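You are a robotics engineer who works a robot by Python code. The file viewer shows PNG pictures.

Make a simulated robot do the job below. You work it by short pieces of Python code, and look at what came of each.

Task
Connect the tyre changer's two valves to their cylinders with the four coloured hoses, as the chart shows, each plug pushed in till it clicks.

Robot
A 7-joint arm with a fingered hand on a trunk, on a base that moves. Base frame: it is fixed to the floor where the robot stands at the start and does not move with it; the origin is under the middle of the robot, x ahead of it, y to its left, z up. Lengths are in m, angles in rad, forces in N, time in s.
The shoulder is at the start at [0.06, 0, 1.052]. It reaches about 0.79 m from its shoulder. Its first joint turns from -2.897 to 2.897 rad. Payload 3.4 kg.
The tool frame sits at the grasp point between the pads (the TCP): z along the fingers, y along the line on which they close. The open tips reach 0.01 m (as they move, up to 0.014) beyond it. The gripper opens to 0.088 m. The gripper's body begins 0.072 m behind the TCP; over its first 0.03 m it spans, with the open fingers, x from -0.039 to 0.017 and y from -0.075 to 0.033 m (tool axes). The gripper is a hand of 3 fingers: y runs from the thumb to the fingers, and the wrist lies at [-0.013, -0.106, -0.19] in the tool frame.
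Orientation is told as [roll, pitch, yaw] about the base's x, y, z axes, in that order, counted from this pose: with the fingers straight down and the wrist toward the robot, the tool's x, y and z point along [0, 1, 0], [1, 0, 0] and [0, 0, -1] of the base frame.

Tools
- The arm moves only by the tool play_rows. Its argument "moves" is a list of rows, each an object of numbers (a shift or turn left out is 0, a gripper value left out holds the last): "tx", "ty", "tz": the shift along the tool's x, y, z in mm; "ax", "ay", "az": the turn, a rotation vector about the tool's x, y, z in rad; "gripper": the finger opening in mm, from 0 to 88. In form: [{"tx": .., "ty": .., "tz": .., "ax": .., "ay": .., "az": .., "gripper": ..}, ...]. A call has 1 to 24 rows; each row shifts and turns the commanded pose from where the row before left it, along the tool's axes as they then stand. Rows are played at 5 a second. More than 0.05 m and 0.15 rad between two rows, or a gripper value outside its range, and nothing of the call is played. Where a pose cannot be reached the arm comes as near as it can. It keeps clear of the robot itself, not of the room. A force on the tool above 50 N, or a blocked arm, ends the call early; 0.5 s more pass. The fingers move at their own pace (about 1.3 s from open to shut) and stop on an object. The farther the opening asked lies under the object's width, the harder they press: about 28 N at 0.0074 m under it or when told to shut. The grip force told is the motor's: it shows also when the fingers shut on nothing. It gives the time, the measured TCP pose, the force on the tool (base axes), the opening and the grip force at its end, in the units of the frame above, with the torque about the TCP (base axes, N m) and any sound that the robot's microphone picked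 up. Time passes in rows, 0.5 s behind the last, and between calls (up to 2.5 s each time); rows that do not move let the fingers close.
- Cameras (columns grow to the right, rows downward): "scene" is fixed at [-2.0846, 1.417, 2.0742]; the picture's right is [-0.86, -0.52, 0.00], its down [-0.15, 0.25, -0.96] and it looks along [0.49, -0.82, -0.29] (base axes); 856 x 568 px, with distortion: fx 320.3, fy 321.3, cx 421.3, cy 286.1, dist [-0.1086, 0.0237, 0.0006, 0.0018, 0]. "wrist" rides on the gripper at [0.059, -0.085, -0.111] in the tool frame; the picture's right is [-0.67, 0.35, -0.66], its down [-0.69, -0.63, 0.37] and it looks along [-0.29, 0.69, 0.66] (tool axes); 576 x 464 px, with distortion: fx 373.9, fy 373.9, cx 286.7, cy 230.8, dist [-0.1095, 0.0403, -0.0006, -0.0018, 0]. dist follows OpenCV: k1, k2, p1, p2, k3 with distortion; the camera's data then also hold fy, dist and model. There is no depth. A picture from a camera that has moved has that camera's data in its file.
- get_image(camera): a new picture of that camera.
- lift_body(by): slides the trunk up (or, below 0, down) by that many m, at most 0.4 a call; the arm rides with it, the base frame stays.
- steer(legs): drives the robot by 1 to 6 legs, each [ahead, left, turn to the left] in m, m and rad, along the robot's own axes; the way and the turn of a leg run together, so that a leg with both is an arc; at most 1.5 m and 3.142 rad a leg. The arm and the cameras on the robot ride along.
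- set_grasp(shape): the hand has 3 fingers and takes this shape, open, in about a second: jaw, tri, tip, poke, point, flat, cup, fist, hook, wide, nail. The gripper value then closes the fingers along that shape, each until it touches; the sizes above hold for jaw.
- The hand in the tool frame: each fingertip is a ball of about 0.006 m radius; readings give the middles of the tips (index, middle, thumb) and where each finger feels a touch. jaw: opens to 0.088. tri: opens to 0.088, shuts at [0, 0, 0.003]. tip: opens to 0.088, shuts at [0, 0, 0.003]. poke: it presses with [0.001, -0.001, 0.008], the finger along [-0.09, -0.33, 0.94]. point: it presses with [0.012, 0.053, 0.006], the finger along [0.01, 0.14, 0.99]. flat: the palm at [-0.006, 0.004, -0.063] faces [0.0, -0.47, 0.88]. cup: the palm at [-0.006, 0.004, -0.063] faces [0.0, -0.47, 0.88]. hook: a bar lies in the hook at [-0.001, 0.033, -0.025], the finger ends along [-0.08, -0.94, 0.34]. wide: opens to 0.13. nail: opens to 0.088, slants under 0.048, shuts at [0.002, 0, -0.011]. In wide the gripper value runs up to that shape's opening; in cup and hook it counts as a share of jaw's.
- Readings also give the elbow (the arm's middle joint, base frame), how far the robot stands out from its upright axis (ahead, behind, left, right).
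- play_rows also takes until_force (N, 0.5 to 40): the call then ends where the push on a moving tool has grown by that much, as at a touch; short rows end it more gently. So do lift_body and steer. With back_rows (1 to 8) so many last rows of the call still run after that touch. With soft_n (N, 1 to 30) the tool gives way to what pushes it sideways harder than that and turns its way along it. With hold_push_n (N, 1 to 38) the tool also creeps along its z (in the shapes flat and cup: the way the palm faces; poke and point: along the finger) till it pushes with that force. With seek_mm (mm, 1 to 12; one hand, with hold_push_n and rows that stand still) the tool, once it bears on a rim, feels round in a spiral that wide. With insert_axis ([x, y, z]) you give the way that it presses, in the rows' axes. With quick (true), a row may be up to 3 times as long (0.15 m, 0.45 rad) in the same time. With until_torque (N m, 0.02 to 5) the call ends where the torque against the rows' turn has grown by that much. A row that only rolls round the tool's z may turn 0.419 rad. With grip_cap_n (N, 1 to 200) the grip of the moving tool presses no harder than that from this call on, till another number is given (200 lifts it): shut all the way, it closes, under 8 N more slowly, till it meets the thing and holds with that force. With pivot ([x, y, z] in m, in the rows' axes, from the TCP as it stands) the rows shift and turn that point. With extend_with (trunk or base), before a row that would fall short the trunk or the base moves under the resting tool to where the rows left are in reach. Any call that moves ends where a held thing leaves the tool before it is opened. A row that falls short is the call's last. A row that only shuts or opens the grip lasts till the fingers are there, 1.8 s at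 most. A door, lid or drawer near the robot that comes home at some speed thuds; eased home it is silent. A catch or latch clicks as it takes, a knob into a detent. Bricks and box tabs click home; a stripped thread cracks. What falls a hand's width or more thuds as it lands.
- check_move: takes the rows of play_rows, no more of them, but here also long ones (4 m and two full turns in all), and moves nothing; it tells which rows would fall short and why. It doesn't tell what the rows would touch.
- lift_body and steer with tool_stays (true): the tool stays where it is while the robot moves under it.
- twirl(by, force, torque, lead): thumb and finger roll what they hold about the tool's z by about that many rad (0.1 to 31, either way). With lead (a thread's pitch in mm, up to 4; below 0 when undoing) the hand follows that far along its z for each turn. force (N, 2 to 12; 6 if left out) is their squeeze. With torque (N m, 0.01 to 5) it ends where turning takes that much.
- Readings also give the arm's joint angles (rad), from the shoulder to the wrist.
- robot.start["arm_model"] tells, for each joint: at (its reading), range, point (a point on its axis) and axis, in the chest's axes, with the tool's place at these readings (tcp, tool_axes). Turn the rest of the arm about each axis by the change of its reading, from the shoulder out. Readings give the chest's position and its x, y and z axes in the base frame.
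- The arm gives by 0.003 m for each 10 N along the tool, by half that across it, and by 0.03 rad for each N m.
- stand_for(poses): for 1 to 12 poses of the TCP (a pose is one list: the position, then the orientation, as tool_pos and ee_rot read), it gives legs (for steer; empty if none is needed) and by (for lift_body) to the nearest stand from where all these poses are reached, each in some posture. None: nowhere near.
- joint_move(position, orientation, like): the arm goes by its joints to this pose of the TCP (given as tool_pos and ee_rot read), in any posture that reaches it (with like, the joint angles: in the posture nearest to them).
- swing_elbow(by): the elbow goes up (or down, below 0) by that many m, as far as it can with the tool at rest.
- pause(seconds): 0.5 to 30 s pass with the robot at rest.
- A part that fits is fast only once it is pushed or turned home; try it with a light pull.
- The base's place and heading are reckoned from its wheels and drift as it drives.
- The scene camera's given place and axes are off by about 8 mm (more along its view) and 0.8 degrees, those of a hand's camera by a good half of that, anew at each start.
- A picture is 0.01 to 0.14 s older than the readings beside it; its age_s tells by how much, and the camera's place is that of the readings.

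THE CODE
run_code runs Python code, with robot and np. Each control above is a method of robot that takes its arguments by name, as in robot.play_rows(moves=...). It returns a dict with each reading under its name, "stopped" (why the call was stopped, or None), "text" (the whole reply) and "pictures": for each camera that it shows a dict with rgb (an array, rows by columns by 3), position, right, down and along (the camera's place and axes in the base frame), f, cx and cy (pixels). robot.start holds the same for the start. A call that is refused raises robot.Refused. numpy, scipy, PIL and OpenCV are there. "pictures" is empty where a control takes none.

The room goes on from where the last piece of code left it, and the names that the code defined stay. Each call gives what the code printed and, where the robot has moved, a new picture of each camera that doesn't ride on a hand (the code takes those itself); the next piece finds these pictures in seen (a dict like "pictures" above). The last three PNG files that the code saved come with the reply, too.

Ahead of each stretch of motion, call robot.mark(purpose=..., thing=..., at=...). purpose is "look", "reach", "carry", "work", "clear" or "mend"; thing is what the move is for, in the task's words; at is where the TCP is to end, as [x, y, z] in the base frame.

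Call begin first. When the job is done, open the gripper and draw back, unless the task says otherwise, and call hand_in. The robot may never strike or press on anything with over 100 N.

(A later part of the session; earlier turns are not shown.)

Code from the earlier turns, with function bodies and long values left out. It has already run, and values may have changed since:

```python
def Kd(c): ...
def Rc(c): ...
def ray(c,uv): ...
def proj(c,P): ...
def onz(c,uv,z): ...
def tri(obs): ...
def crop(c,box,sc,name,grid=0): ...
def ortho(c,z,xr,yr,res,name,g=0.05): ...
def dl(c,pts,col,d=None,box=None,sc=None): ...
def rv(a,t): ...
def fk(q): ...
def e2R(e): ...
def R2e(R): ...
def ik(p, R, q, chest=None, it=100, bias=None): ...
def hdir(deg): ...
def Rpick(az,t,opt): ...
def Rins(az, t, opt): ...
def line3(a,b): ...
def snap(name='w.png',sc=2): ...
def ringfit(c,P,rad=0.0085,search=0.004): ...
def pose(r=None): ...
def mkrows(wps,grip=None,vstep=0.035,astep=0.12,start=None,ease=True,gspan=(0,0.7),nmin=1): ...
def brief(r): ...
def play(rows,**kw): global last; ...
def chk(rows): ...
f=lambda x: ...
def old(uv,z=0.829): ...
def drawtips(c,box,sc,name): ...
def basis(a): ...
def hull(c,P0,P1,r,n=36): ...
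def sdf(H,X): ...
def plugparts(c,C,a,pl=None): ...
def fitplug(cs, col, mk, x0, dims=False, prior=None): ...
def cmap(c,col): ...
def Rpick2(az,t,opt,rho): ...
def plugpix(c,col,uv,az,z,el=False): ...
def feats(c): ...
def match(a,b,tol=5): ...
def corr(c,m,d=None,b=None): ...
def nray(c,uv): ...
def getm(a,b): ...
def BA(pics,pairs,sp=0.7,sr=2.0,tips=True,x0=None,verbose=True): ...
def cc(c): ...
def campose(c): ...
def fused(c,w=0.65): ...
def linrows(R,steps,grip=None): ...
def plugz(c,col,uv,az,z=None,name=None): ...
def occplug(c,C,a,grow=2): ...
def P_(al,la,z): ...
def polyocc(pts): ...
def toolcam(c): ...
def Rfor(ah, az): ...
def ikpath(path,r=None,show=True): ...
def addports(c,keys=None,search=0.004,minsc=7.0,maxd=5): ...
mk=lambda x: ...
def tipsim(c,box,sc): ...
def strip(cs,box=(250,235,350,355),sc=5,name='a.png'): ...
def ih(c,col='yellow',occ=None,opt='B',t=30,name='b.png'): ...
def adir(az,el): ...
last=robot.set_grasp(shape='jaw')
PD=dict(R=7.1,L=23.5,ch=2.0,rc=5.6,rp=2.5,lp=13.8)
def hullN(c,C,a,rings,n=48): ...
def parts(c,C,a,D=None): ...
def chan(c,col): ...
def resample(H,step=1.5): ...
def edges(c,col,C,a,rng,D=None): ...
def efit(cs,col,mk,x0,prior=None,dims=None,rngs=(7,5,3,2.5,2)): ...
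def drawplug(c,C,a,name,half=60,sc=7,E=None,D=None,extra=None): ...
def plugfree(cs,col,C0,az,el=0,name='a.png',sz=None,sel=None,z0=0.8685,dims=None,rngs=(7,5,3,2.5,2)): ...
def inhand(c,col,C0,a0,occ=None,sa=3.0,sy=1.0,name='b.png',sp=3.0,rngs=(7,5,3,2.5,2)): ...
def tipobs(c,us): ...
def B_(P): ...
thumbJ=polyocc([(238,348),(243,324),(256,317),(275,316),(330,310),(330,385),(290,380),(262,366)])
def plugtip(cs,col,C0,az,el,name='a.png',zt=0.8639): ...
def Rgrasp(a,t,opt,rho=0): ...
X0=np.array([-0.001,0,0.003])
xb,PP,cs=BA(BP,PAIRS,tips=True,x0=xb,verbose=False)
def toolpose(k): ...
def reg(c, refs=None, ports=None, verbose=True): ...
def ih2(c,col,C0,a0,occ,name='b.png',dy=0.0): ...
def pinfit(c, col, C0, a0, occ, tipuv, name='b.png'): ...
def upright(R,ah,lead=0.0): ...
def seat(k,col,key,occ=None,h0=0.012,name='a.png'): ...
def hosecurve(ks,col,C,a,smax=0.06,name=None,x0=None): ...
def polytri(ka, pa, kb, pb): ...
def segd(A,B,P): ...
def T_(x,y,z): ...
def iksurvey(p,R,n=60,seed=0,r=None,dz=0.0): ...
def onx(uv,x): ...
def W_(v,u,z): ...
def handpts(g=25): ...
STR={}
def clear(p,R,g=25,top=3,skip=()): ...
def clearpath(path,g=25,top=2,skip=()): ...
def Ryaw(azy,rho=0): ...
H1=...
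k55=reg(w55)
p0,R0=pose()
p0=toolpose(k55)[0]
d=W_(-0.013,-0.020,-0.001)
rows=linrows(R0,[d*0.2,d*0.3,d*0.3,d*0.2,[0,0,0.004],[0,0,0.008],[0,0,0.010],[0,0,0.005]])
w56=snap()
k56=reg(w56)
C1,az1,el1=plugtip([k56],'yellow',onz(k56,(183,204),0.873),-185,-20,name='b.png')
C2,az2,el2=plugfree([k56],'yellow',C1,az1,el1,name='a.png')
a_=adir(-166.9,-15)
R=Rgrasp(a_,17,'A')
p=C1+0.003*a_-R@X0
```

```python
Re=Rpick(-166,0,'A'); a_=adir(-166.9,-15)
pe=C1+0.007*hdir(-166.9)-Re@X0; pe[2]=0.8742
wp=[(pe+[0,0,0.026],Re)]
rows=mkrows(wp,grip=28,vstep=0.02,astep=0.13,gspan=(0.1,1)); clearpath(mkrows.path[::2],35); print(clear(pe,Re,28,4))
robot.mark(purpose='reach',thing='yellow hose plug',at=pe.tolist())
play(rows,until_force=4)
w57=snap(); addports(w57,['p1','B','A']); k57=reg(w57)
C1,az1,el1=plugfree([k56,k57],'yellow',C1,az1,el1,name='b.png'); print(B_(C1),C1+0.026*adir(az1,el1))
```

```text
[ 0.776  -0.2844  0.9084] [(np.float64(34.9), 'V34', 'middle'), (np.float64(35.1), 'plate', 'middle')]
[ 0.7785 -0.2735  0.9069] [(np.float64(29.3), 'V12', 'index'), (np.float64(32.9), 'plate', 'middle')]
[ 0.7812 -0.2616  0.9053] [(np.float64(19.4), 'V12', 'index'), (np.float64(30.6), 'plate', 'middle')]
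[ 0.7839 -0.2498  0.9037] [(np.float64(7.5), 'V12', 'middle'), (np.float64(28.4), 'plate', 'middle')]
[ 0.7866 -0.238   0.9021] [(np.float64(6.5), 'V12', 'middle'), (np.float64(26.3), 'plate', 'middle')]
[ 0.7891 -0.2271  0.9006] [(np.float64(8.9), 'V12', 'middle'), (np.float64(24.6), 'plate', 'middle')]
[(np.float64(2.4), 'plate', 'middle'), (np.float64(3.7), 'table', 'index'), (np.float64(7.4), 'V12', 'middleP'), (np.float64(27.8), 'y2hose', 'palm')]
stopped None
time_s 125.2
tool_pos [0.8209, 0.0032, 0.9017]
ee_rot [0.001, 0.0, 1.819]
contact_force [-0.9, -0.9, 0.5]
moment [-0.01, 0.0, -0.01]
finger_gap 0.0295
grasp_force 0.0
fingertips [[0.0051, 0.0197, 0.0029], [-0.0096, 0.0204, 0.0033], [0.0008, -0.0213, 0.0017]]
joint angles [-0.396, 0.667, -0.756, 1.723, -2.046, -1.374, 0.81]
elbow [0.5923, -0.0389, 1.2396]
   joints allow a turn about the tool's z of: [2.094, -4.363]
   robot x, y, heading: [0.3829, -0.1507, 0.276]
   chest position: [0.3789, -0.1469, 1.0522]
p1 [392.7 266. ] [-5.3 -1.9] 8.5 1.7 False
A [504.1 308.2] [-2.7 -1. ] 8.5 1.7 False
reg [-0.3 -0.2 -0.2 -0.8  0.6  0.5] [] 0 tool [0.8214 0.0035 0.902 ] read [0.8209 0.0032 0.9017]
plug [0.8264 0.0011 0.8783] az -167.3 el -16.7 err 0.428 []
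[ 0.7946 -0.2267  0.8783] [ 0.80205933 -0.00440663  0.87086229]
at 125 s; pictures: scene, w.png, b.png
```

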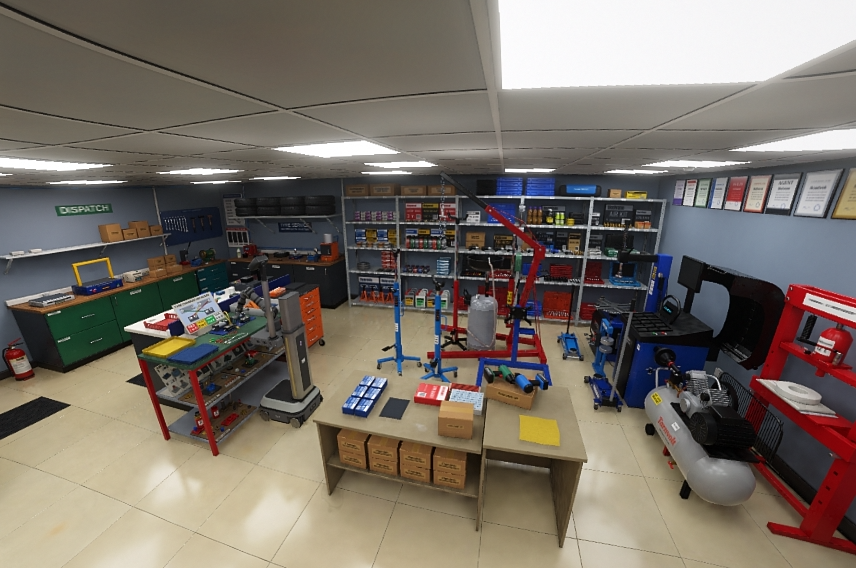

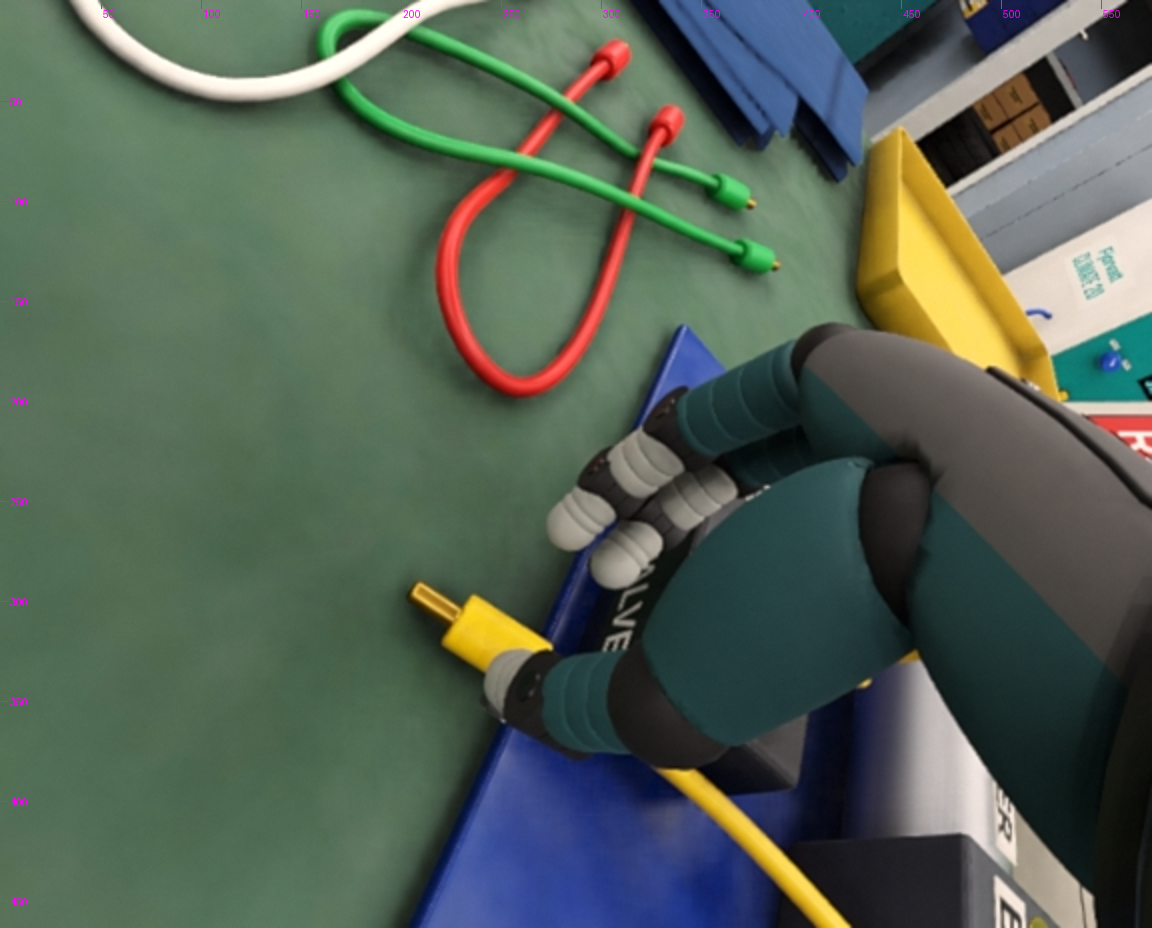

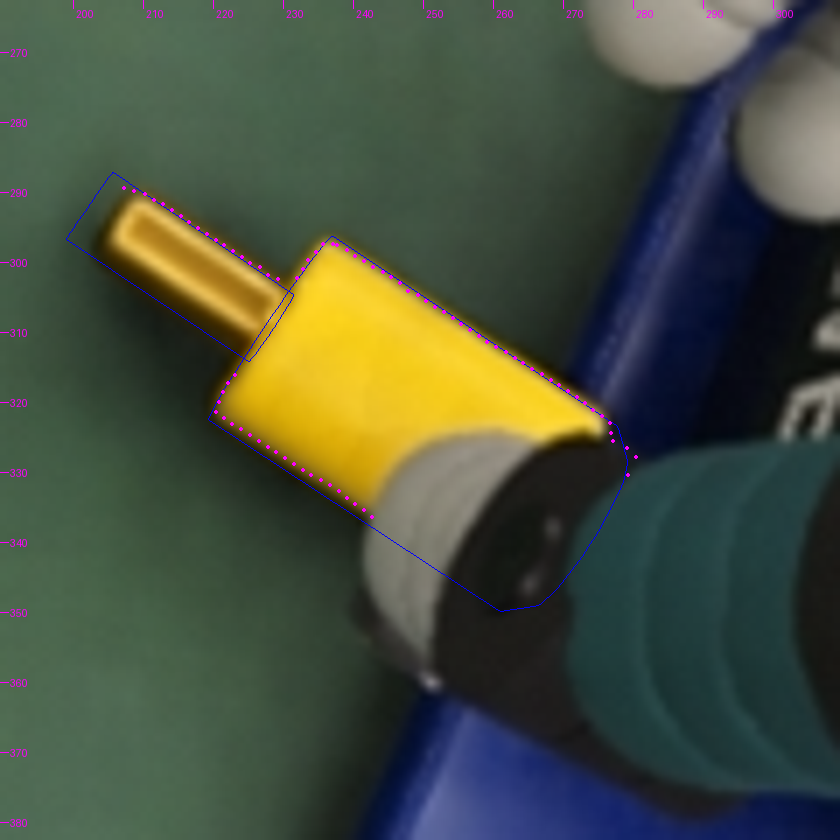

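```python
k57['occ']=thumbJ
Ca,aza,ela=plugtip([k56],'yellow',W_(0.7977,-0.2248,0.8706),-167,-15,name=None)
Cb,azb,elb=plugtip([k57],'yellow',Ca,-167,-15,name='b.png')
Cc,azc,elc=plugfree([k57],'yellow',Cb,azb,elb,name='a.png'); print(B_(Cc))
print('plate corner',B_(onz(k57,(341,162.5),0.868)))
for uv in [(213,455),(250,365),(290,272),(325,195)]: print(B_(onz(k57,uv,0.865)))
for uv in [(90,5),(180,165),(240,265),(280,330),(360,455)]: print(B_(onz(k56,uv,0.865)))
print(k56['position'],k57['position'])
```

```text
plug [0.8289 0.0038 0.8705] [ 0.7978 -0.2248  0.8705] az -166.8 el -14.6 err 0.186
plug [0.8294 0.0092 0.8675] [ 0.7998 -0.2198  0.8675] az -162.0 el -8.0 err 0.389
plug [0.8292 0.0085 0.8685] az -159.1 el -3.2 err 0.283 []
[ 0.7994 -0.2204  0.8685]
plate corner [ 0.8105 -0.0551  0.868 ]
[ 0.8121 -0.2777  0.865 ]
[ 0.8107 -0.2361  0.865 ]
[ 0.8099 -0.1753  0.865 ]
[ 0.8107 -0.0976  0.865 ]
[ 0.8242 -0.0831  0.865 ]
[ 0.8166 -0.201   0.865 ]
[ 0.8142 -0.2678  0.865 ]
[ 0.8128 -0.311   0.865 ]
[ 0.8112 -0.3988  0.865 ]
[ 0.70519607 -0.07358671  1.00948169] [ 0.78315734 -0.09746953  1.01487794]
at 125 s; pictures: b.png, a.png
```

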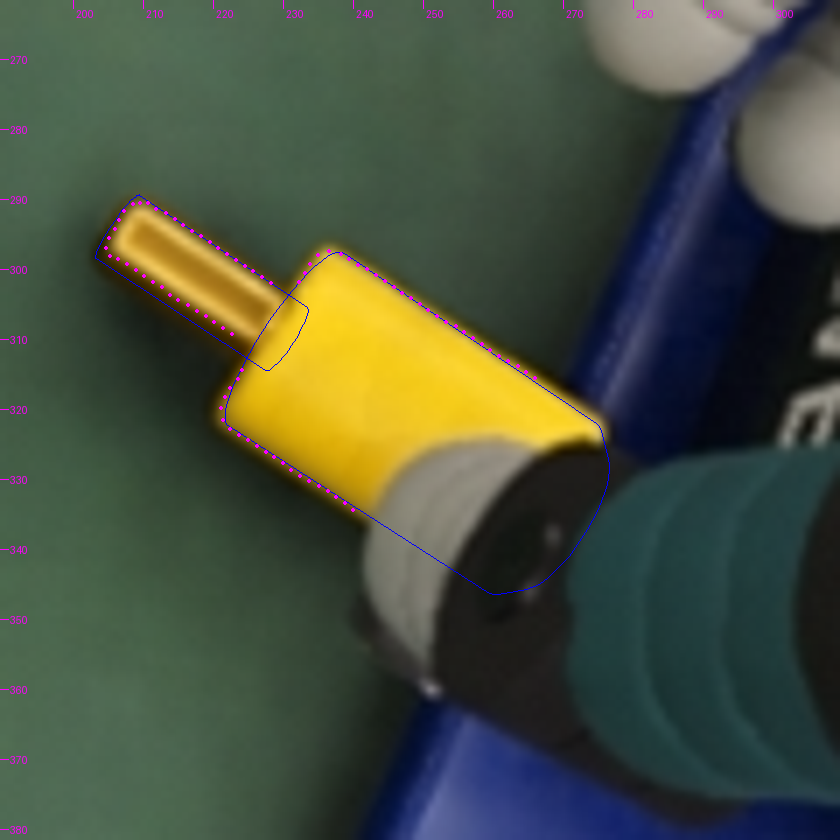

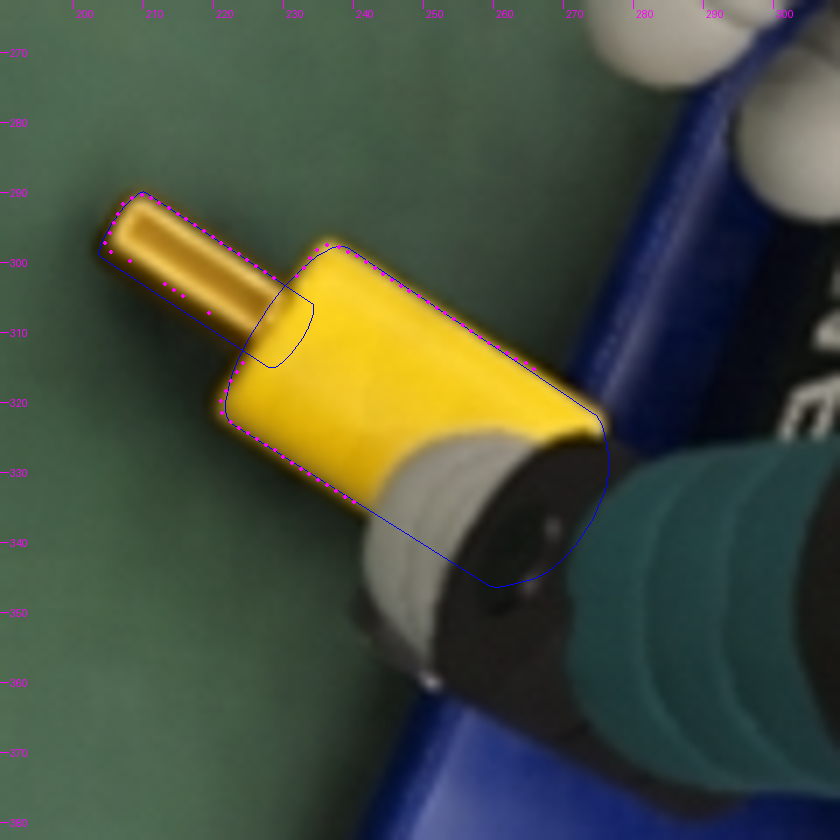

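```python
def atX(P,R): return np.array(P)-R@X0
R1=Rpick(-160,5,'A'); R2=Rpick(-154,16,'A')
wp=[(atX(W_(0.7925,-0.2235,0.882),Re),Re),(atX(W_(0.7925,-0.2265,0.872),Re),Re),(atX(W_(0.7945,-0.252,0.872),R1),R1),(atX(W_(0.7975,-0.2745,0.872),R2),R2)]
rows=mkrows(wp,vstep=0.009,astep=0.07); 
for r_ in rows[-4:]: r_['gripper']=25.0
clearpath(mkrows.path,28,3)
robot.mark(purpose='reach',thing='yellow hose plug',at=wp[-1][0].tolist())
play(rows,until_force=4)
w58=snap(); k58=reg(w58)
```

```text
[ 0.7903 -0.2232  0.8982] [(np.float64(9.1), 'V12', 'middle'), (np.float64(22.2), 'plate', 'middle'), (np.float64(27.7), 'table', 'middle')]
[ 0.7909 -0.2233  0.8917] [(np.float64(7.7), 'V12', 'middle'), (np.float64(15.7), 'plate', 'middle'), (np.float64(21.2), 'table', 'middle')]
[ 0.7916 -0.2235  0.8842] [(np.float64(6.1), 'V12', 'middle'), (np.float64(8.4), 'plate', 'middle'), (np.float64(13.7), 'table', 'index')]
[ 0.7915 -0.2256  0.8757] [(np.float64(1.6), 'plate', 'middle'), (np.float64(5.2), 'table', 'index'), (np.float64(5.6), 'V12', 'middleP')]
[ 0.7917 -0.2302  0.875 ] [(np.float64(1.4), 'plate', 'middle'), (np.float64(4.3), 'table', 'middle'), (np.float64(5.7), 'V12', 'middleP')]
[ 0.7923 -0.2383  0.875 ] [(np.float64(1.3), 'plate', 'middle'), (np.float64(4.0), 'table', 'middle'), (np.float64(5.5), 'V12', 'middleP')]
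[ 0.7932 -0.2472  0.8751] [(np.float64(1.1), 'plate', 'middle'), (np.float64(3.8), 'table', 'middle'), (np.float64(5.0), 'V12', 'middleP')]
[ 0.7941 -0.2546  0.8751] [(np.float64(0.8), 'plate', 'middle'), (np.float64(3.4), 'table', 'middle'), (np.float64(4.2), 'V12', 'middleP')]
[ 0.795  -0.2611  0.8751] [(np.float64(0.5), 'plate', 'middle'), (np.float64(2.9), 'table', 'middle'), (np.float64(3.0), 'V12', 'middleP')]
[ 0.796  -0.2672  0.8751] [(np.float64(0.2), 'plate', 'middle'), (np.float64(2.4), 'table', 'middle'), (np.float64(3.6), 'V12', 'middleP')]
[ 0.7969 -0.2721  0.8751] [(np.float64(-0.0), 'plate', 'middle'), (np.float64(2.0), 'table', 'middle'), (np.float64(5.7), 'V12', 'middleP')]
[ 0.7974 -0.2745  0.8752] [(np.float64(-0.1), 'plate', 'middle'), (np.float64(1.8), 'table', 'middle'), (np.float64(7.1), 'V12', 'middleP')]
stopped None
time_s 129.0
tool_pos [0.8433, -0.0445, 0.8743]
ee_rot [0.273, 0.003, 2.019]
contact_force [-0.6, 0.9, -0.4]
moment [0.02, 0.0, 0.0]
finger_gap 0.0239
grasp_force 0.1
fingertips [[0.0057, 0.0182, 0.0043], [-0.0085, 0.0181, 0.0028], [0.0001, -0.0176, 0.0029]]
joint angles [-0.169, 1.035, -0.71, 1.211, -2.166, -1.751, 0.876]
elbow [0.6586, -0.0488, 1.1632]
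   joints allow a turn about the tool's z of: [2.269, -0.524]
   robot x, y, heading: [0.3829, -0.1507, 0.276]
   chest position: [0.3791, -0.1469, 1.0523]
reg [-0.2  0.2  0.1  0.3 -0.3 -0.7] [28] 0 tool [ 0.8442 -0.0444  0.8755] read [ 0.8433 -0.0445  0.8743]
at 129 s; pictures: scene, w.png
```

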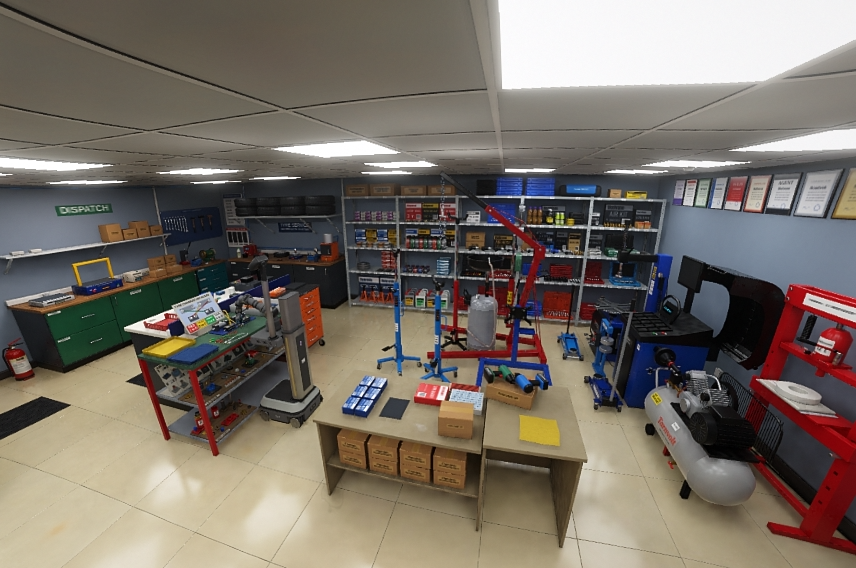

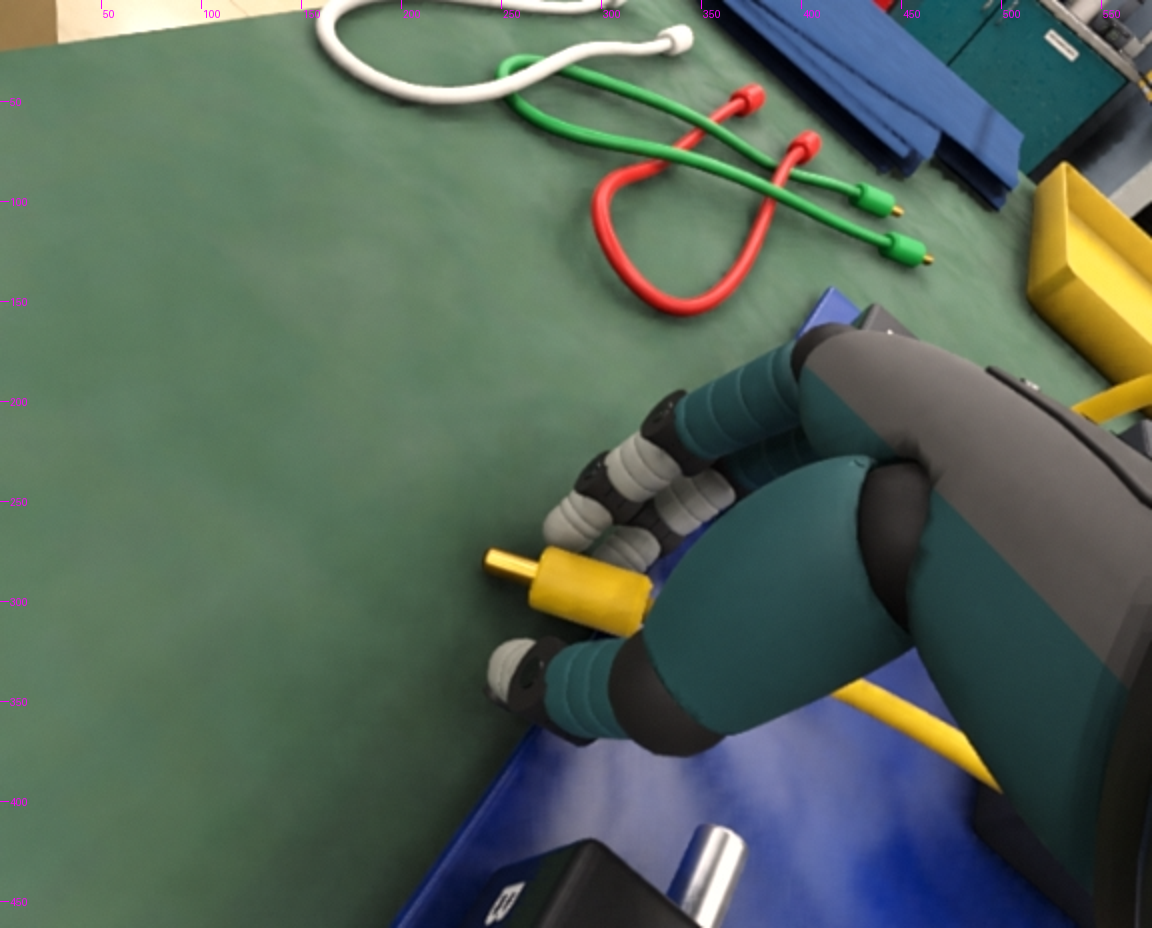

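```python
pt,Rt=toolpose(k58); k58['occ']=polyocc([(322,305),(326,285),(345,255),(576,255),(576,464),(360,464),(305,345),(308,322)])
C0=pt+Rt@np.array([-0.002,0.006,0.003])
def report(C,a,pt,Rt,tp):
    Ct=Rt.T@(C-pt); at=Rt.T@a; print(' tool C',(Ct*1e3).round(1),'a',at.round(3),'t_eff',np.degrees(np.arctan2(at[2],abs(at[0]))).round(1))
    for nm,P in zip(('index','middle','thumb'),np.array(tp)):
        d=P-Ct; s=d@at; e=d-s*at; n=np.cross(at,[0,1,0])*np.sign(at[0]); print('  ',nm,'along %.1f dist %.1f deep %.1f'%(s*1e3,np.linalg.norm(e)*1e3,e@n*1e3))
Cb,azb,elb=plugtip([k58],'yellow',C0,-154,-15,name='b.png'); report(Cb,adir(azb,elb),pt,Rt,last['fingertips'])
Cc,azc,elc=plugfree([k58],'yellow',Cb,azb,elb,name='a.png'); report(Cc,adir(azc,elc),pt,Rt,last['fingertips']); print(Cc+0.026*adir(azc,elc))
print(PD)
```

```text
plug [ 0.8452 -0.033   0.8698] [ 0.8033 -0.2647  0.8698] az -144.8 el -13.1 err 0.246
 tool C [-7.2  9.8  3.8] a [ 0.864 -0.16   0.478] t_eff 29.0
   index along 10.0 dist 11.6 deep -5.7
   middle along -3.0 dist 7.9 deep -0.3
   thumb along 10.2 dist 26.5 deep -4.3
plug [ 0.8456 -0.0321  0.8692] az -131.5 el 7.5 err 0.257 []
 tool C [-8.1 10.5  4.2] a [ 0.915 -0.384  0.122] t_eff 7.6
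   index along 9.7 dist 12.5 deep -1.6
   middle along -3.5 dist 7.0 deep -1.2
   thumb along 18.1 dist 23.0 deep -2.2
[ 0.82856895 -0.05137539  0.87264859]
{'R': 7.0, 'L': 24.0, 'ch': 1.7, 'rc': 5.6, 'rp': 2.55, 'lp': 14.0}
at 129 s; pictures: b.png, a.png
```

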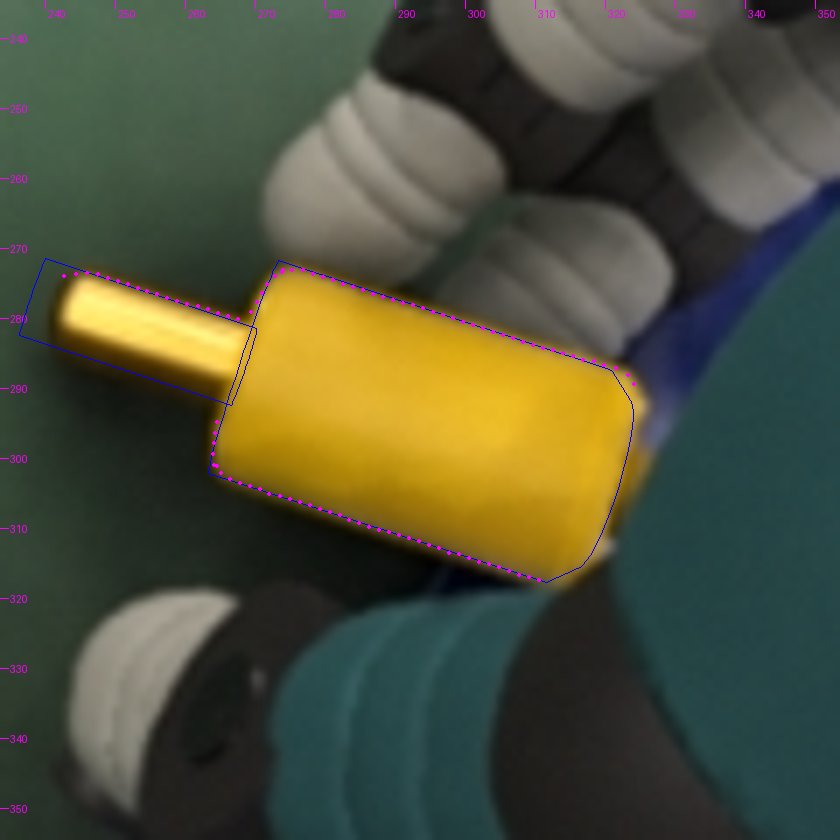

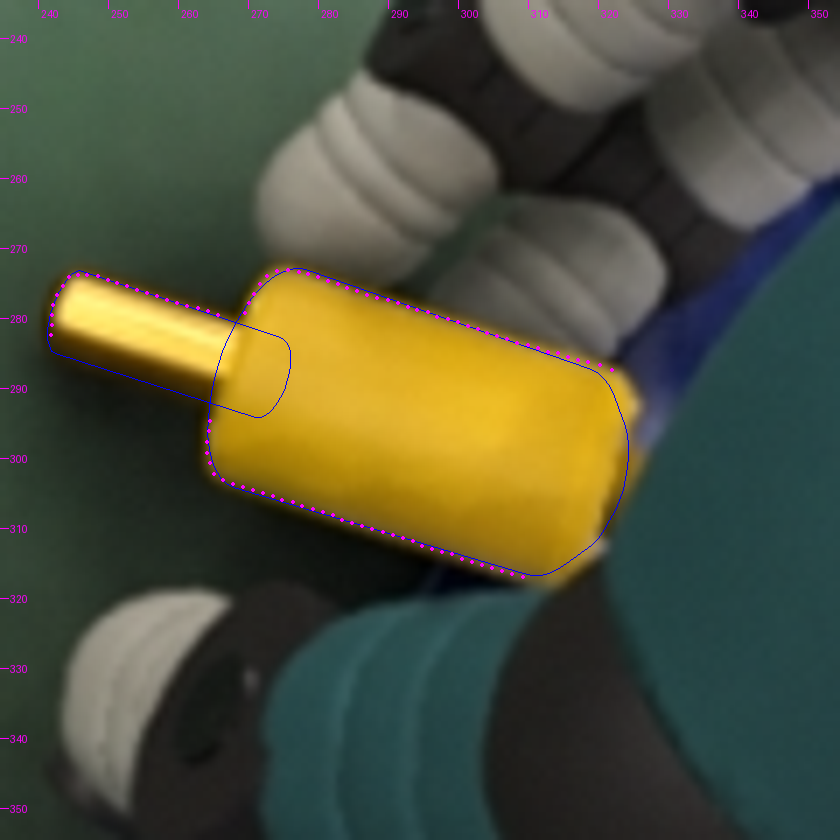

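```python
tp=np.array(last['fingertips']); TW=pt+tp@Rt.T
def fdist(C,a,P): d=P-C; return np.linalg.norm(d-(d@a)*a)
for use_tip in (0,1):
    mk=lambda x:[(Cb+x[:3]*1e-3,adir(x[3],x[4]))]
    def pr(x):
        C,a=mk(x)[0]; o=[(fdist(C,a,TW[1])-0.013)/5e-4,min(0,fdist(C,a,TW[0])-0.013)/5e-4]
        if use_tip: o.append(((C+a*0.0245)[2]-0.8639)/7e-4)
        return np.array(o)
    x,e=efit([k58],'yellow',mk,[-2,-3,4,-150,-20],prior=pr,dims=['lp','L']); C,a=mk(x)[0]; print(x.round(1),e,B_(C),C+a*0.0245); report(C,a,pt,Rt,tp)
    drawplug(k58,C,a,'ab'[use_tip]+'.png',E=efit.E[0],D=efit.D)
tipsim(w58,(230,230,350,360),7).save('c.png')
```

```text
[   0.9   -3.5    5.  -153.2  -24.7  131.8   23.3] 0.3681790280000854 [ 0.8033 -0.2683  0.8748] [ 0.82624483 -0.04651364  0.86454525]
 tool C [-5.2  6.3 -0.8] a [ 0.762 -0.015  0.648] t_eff 40.4
   index along 11.4 dist 12.5 deep -3.2
   middle along -0.4 dist 12.8 deep 4.9
   thumb along 6.7 dist 23.8 deep -0.6
[   1.    -3.5    5.  -154.5  -26.4  227.7   23.2] 0.37499585670091223 [ 0.8033 -0.2683  0.8748] [ 0.82632684 -0.04592719  0.86392956]
 tool C [-5.2  6.2 -0.8] a [0.742 0.005 0.67 ] t_eff 42.1
   index along 11.6 dist 12.4 deep -3.5
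   middle along 0.0 dist 12.8 deep 4.9
   thumb along 6.3 dist 23.9 deep -0.8
at 129 s; pictures: a.png, b.png, c.png
```

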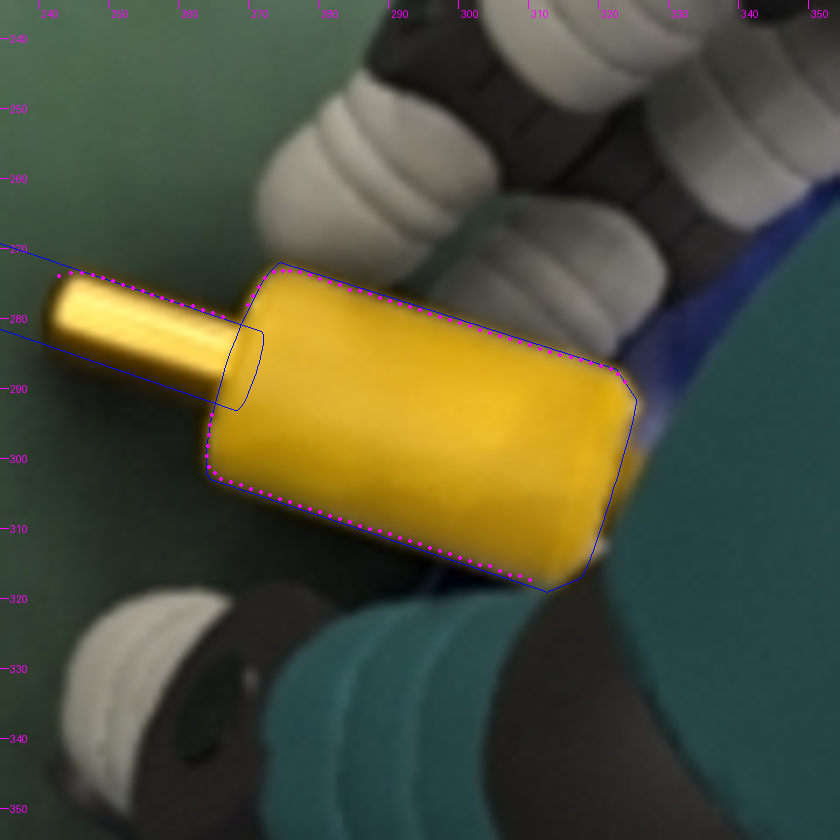

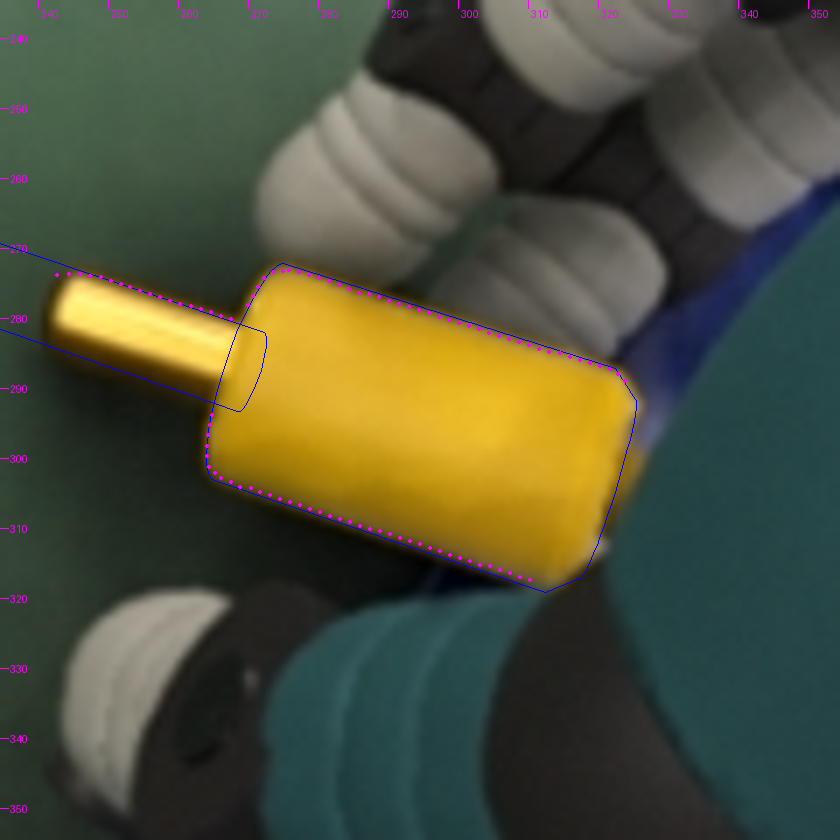

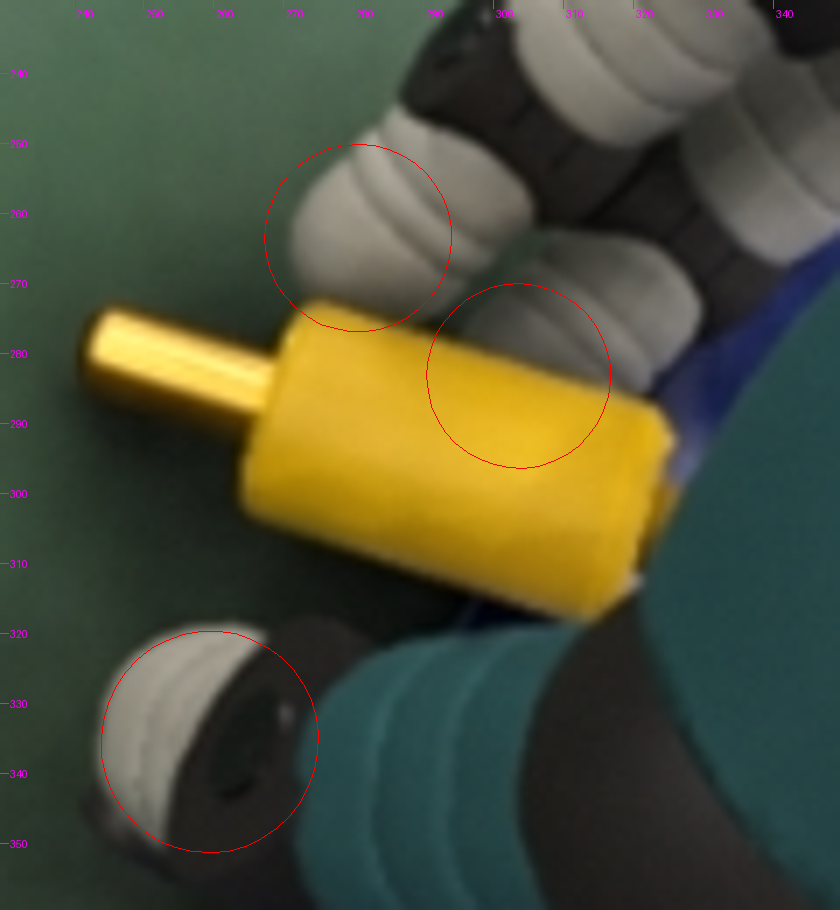

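```python
a_=adir(-153,-24); d=-0.006*a_+W_(0,-0.0015,0)
p0,R0=pose(); print(clear(pt+d,Rt,24,4))
play(linrows(R0,[d]),until_force=4)
w59=snap(None); k59=reg(w59); strip([w58,w59],(225,230,345,360),5)
```

```text
[(np.float64(-1.9), 'plate', 'middle'), (np.float64(4.6), 'table', 'middle'), (np.float64(5.2), 'V12', 'middle'), (np.float64(8.2), 'V34', 'thenar')]
stopped stopped in row 1: the force on the tool changed by as much as was asked; the commanded pose now lies on the row's line, as far along as the tool got
time_s 130.4
tool_pos [0.8463, -0.0429, 0.8785]
ee_rot [0.273, -0.001, 2.02]
contact_force [-3.0, 0.1, 2.5]
moment [0.05, 0.0, 0.06]
finger_gap 0.0236
grasp_force 0.0
fingertips [[0.0057, 0.0182, 0.0043], [-0.0085, 0.0181, 0.0028], [0.0001, -0.0182, 0.003]]
joint angles [-0.157, 1.044, -0.707, 1.175, -2.162, -1.768, 0.892]
elbow [0.6629, -0.0503, 1.1585]
   touch: [-, [-0.0122, 0.0182, 0.0086], -]
   joints allow a turn about the tool's z of: [2.269, -0.524]
   robot x, y, heading: [0.3829, -0.1507, 0.276]
   chest position: [0.3786, -0.147, 1.0524]
   stopped in row 1: the force on the tool changed by as much as was asked; the commanded pose now lies on the row's line, as far along as the tool got
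reg [ 0.2  0.2 -1.  -0.5  2.1 -1.1] [150, 19] 0 tool [ 0.8479 -0.0429  0.8786] read [ 0.8463 -0.0429  0.8785]
at 130 s; pictures: scene, a.png
```

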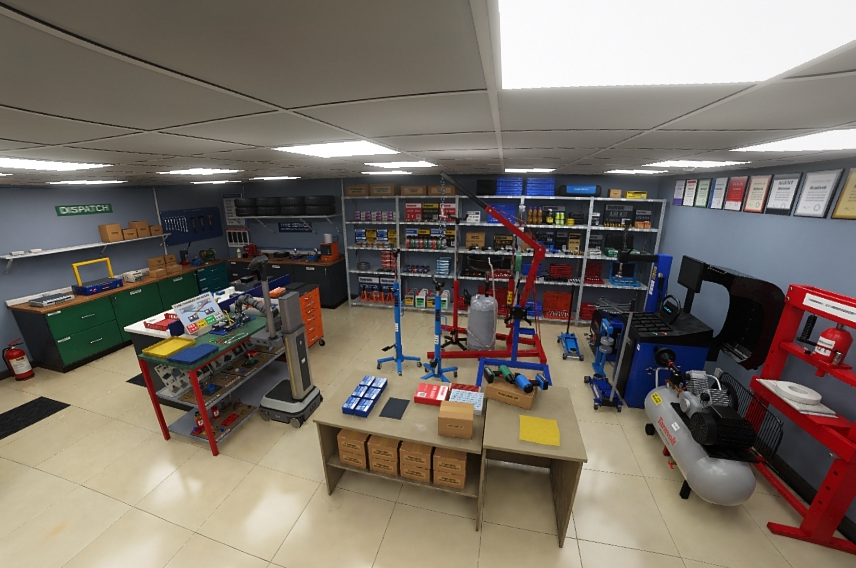

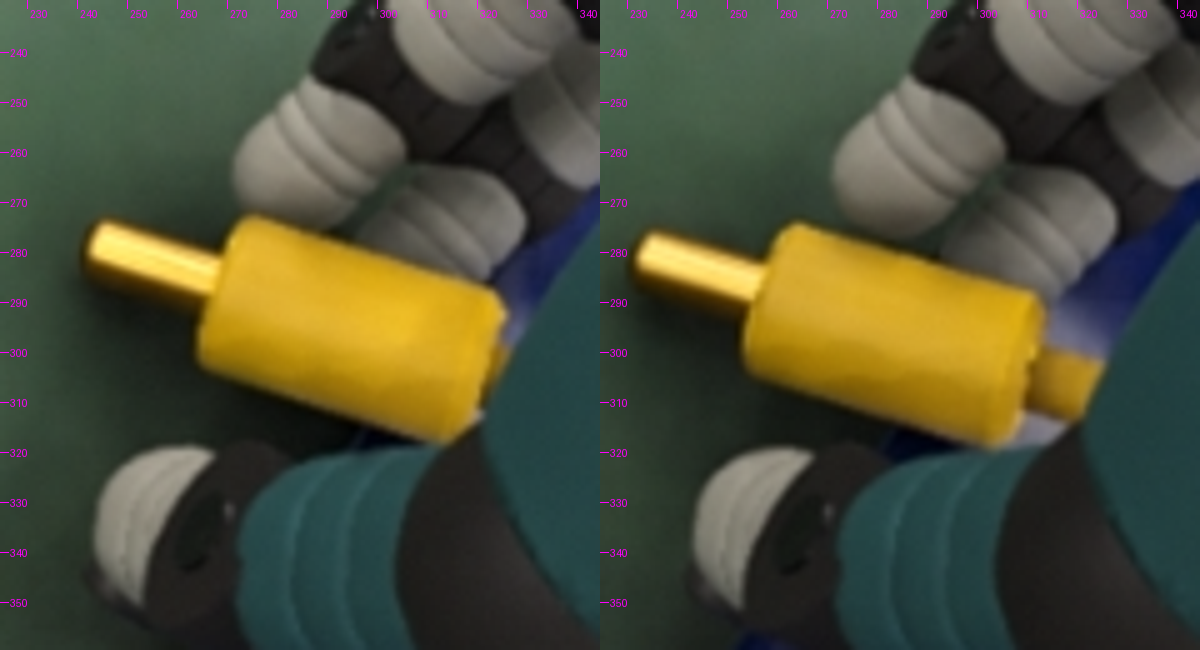

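```python
PD['lp']=12.5
tp=np.array([[0.0047,0.018,0.0035],[-0.0102,0.018,0.003],[0.0002,-0.018,0.0025]])
def handfit(k,C0,az,el,col,tp,contact=True,zt=0.8639,name='a.png'):
    pt,Rt=toolpose(k); TW=pt+tp@Rt.T
    mk=lambda x:[(C0+x[:3]*1e-3,adir(x[3],x[4]))]
    def pr(x):
        C,a=mk(x)[0]; d=[fdist(C,a,P)-0.013 for P in TW]; o=[min(0,q)/5e-4 for q in d]
        if contact: o.append(min(d[:2])/7e-4)
        if zt: o.append(((C+a*0.0245)[2]-zt)/7e-4)
        return np.array(o)
    x,e=efit([k],col,mk,[0,0,0,az,el],prior=pr); C,a=mk(x)[0]; print(x.round(1),round(e,3),B_(C)); report(C,a,pt,Rt,tp)
    if name: drawplug(k,C,a,name,E=efit.E[0])
    return C,a
k59['occ']=k58['occ']
Cq,aq=handfit(k58,W_(0.8033,-0.2683,0.8748),-153,-24,'yellow',tp,name='b.png')
Cq,aq=handfit(k59,Cq,-153,-24,'yellow',tp)
Cq,aq=handfit(k59,Cq,-153,-24,'yellow',tp,contact=False,name='c.png')
print(clear(*toolpose(k59),24,3))
```

```text
[   0.3    0.4   -0.2 -153.8  -25.1] 0.391 [ 0.8037 -0.268   0.8746]
 tool C [-5.6  6.4 -0.7] a [ 0.758 -0.007  0.653] t_eff 40.7
   index along 10.5 dist 12.2 deep -3.5
   middle along -1.1 dist 12.9 deep 5.8
   thumb along 6.7 dist 24.4 deep -1.3
[   1.1   -0.7   -0.7 -152.9  -25.6] 0.388 [ 0.8045 -0.269   0.874 ]
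 tool C [-3.4  5.7  3.9] a [ 0.751 -0.022  0.66 ] t_eff 41.3
   index along 5.6 dist 13.7 deep -5.6
   middle along -5.9 dist 12.8 deep 3.8
   thumb along 2.3 dist 23.9 deep -3.4
[-0.000e+00  1.000e-01 -1.000e-01 -1.529e+02 -2.560e+01] 0.4 [ 0.8045 -0.2689  0.8739]
 tool C [-3.5  5.7  4. ] a [ 0.752 -0.022  0.659] t_eff 41.2
   index along 5.5 dist 13.7 deep -5.7
   middle along -6.0 dist 12.7 deep 3.7
   thumb along 2.3 dist 24.0 deep -3.5
[(np.float64(-1.2), 'plate', 'middle'), (np.float64(5.1), 'V12', 'middle'), (np.float64(5.3), 'table', 'middle')]
at 130 s; pictures: b.png, a.png, c.png
```

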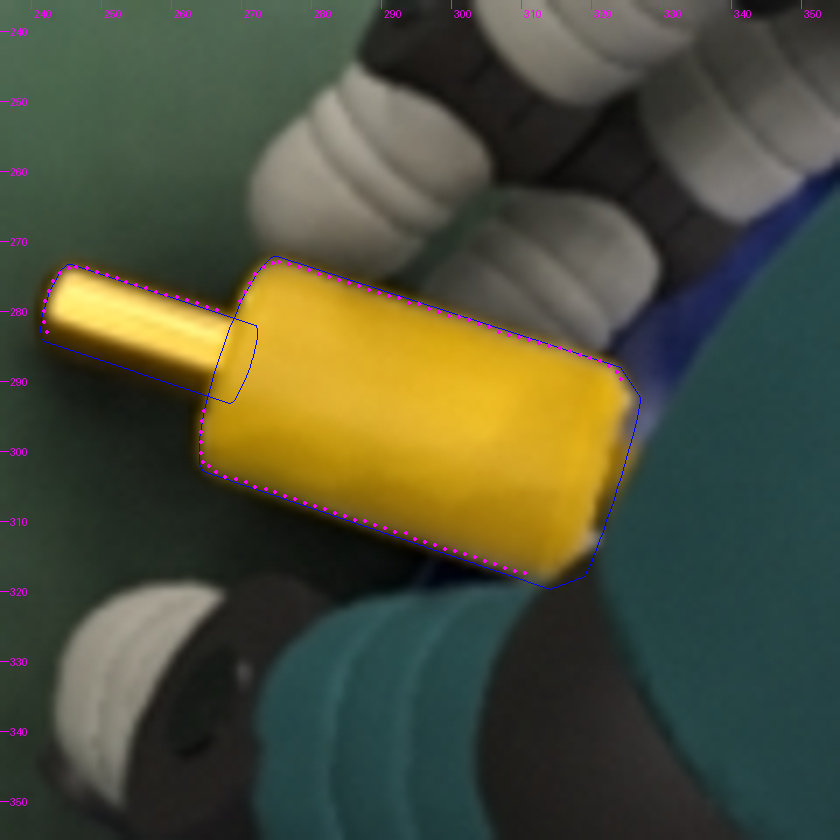

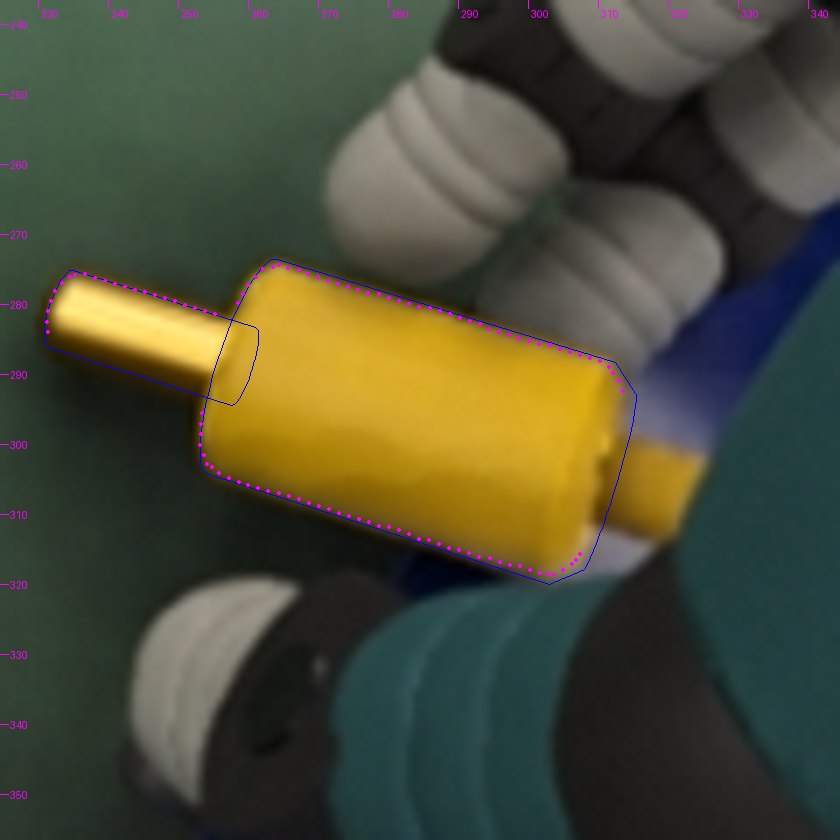

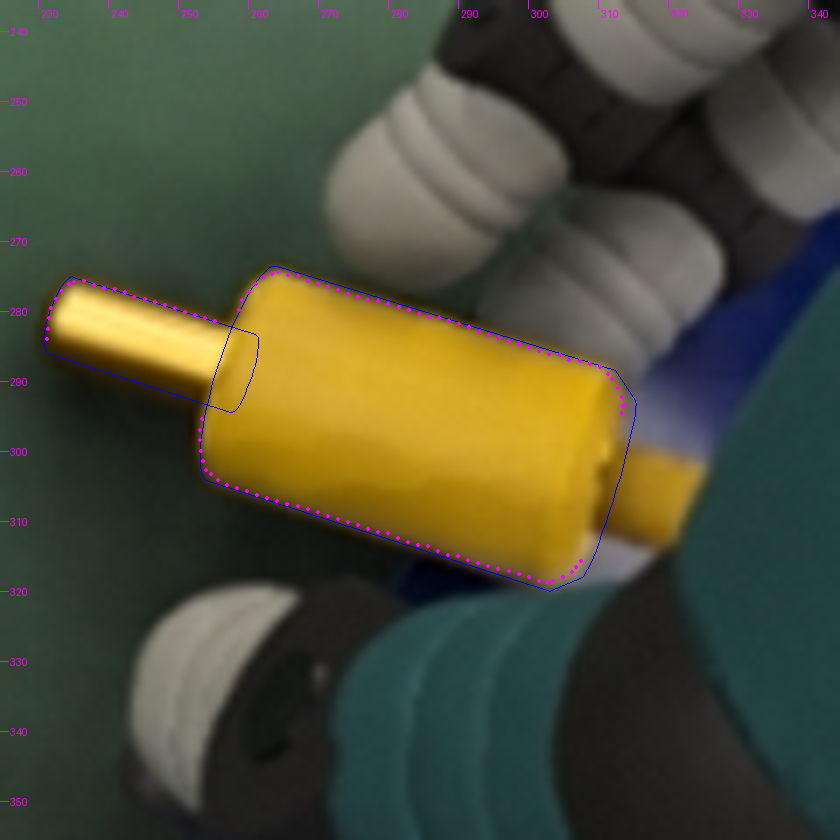

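```python
PD.update(R=6.8,L=23.3,rc=5.4,lp=12.5)
def fdist2(C,a,P): return fdist(C,a,P)+0.0002
pt,Rt=toolpose(k59); Cq,aq=handfit(k59,Cq,-153,-25,'yellow',tp,name='c.png')
Pm=pt+Rt@tp[:2].mean(0)
for sg in (1,-1):
    Q=rv(aq,sg*np.radians(7.5)); Rn=Q@Rt; pn=Pm+Q@(pt-Pm)+0.0017*aq
    if Rn[2,1]>0.05: break
report(Cq,aq,pn,Rn,tp); print(clear(pn,Rn,24,5)); print(clear(pn+Rn[:,1]*0.002,Rn,12,5))
rows=mkrows([(pn,Rn)],start=(pt,Rt),astep=0.08,ease=False)
play(rows,until_force=5)
w60=snap(None); k60=reg(w60); k60['occ']=k58['occ']; Cq,aq=handfit(k60,Cq,-153,-25,'yellow',tp,name='b.png'); strip([w59,w60],(225,230,345,360),5)
```

```text
[  -0.2   -0.4    0.2 -152.7  -25.8] 0.195 [ 0.8042 -0.2693  0.8741]
 tool C [-3.   5.5  3.8] a [ 0.749 -0.025  0.662] t_eff 41.4
   index along 5.3 dist 13.8 deep -5.4
   middle along -6.2 dist 13.0 deep 4.1
   thumb along 2.1 dist 23.6 deep -3.2
 tool C [-3.2  5.5  1.5] a [ 0.749 -0.025  0.662] t_eff 41.4
   index along 7.0 dist 13.2 deep -3.7
   middle along -4.5 dist 13.6 deep 5.7
   thumb along 3.8 dist 23.5 deep -1.5
[(np.float64(-2.1), 'plate', 'thumb'), (np.float64(3.1), 'V34', 'thenar'), (np.float64(3.6), 'table', 'thumb'), (np.float64(8.1), 'V12', 'middle'), (np.float64(11.6), 'sp34', 'thenar')]
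[(np.float64(-2.3), 'plate', 'middle'), (np.float64(4.2), 'table', 'middle'), (np.float64(8.0), 'V34', 'thenar'), (np.float64(8.4), 'V12', 'middle'), (np.float64(12.9), 'sp34', 'thenar')]
stopped None
time_s 131.6
tool_pos [0.8468, -0.0455, 0.8755]
ee_rot [0.277, -0.119, 2.079]
contact_force [-2.4, -1.0, 4.4]
moment [0.01, -0.05, -0.05]
finger_gap 0.0239
grasp_force 0.1
fingertips [[0.0057, 0.0182, 0.0043], [-0.0103, 0.0192, 0.0039], [0.0019, -0.0177, 0.0022]]
joint angles [-0.07, 1.117, -0.653, 1.056, -2.138, -1.878, 0.852]
elbow [0.6746, -0.0658, 1.1431]
   touch: [-, [-0.0145, 0.0165, 0.0074], [-0.003, -0.0223, 0.0055]]
   joints allow a turn about the tool's z of: [2.443, -0.349]
   robot x, y, heading: [0.3829, -0.1507, 0.276]
   chest position: [0.3785, -0.1471, 1.0524]
reg [ 0.5  0.7 -0.4 -0.9 -0.5 -1.6] [96, 87] 0 tool [ 0.8475 -0.0444  0.8769] read [ 0.8468 -0.0455  0.8755]
[  -0.3   -0.2    0.8 -152.9  -26.5] 0.213 [ 0.8039 -0.2693  0.8749]
 tool C [-3.6  6.2  1.9] a [ 0.737 -0.023  0.675] t_eff 42.5
   index along 6.9 dist 12.8 deep -4.4
   middle along -4.4 dist 12.9 deep 5.3
   thumb along 3.8 dist 24.2 deep -2.1
at 132 s; pictures: scene, c.png, b.png, a.png
```

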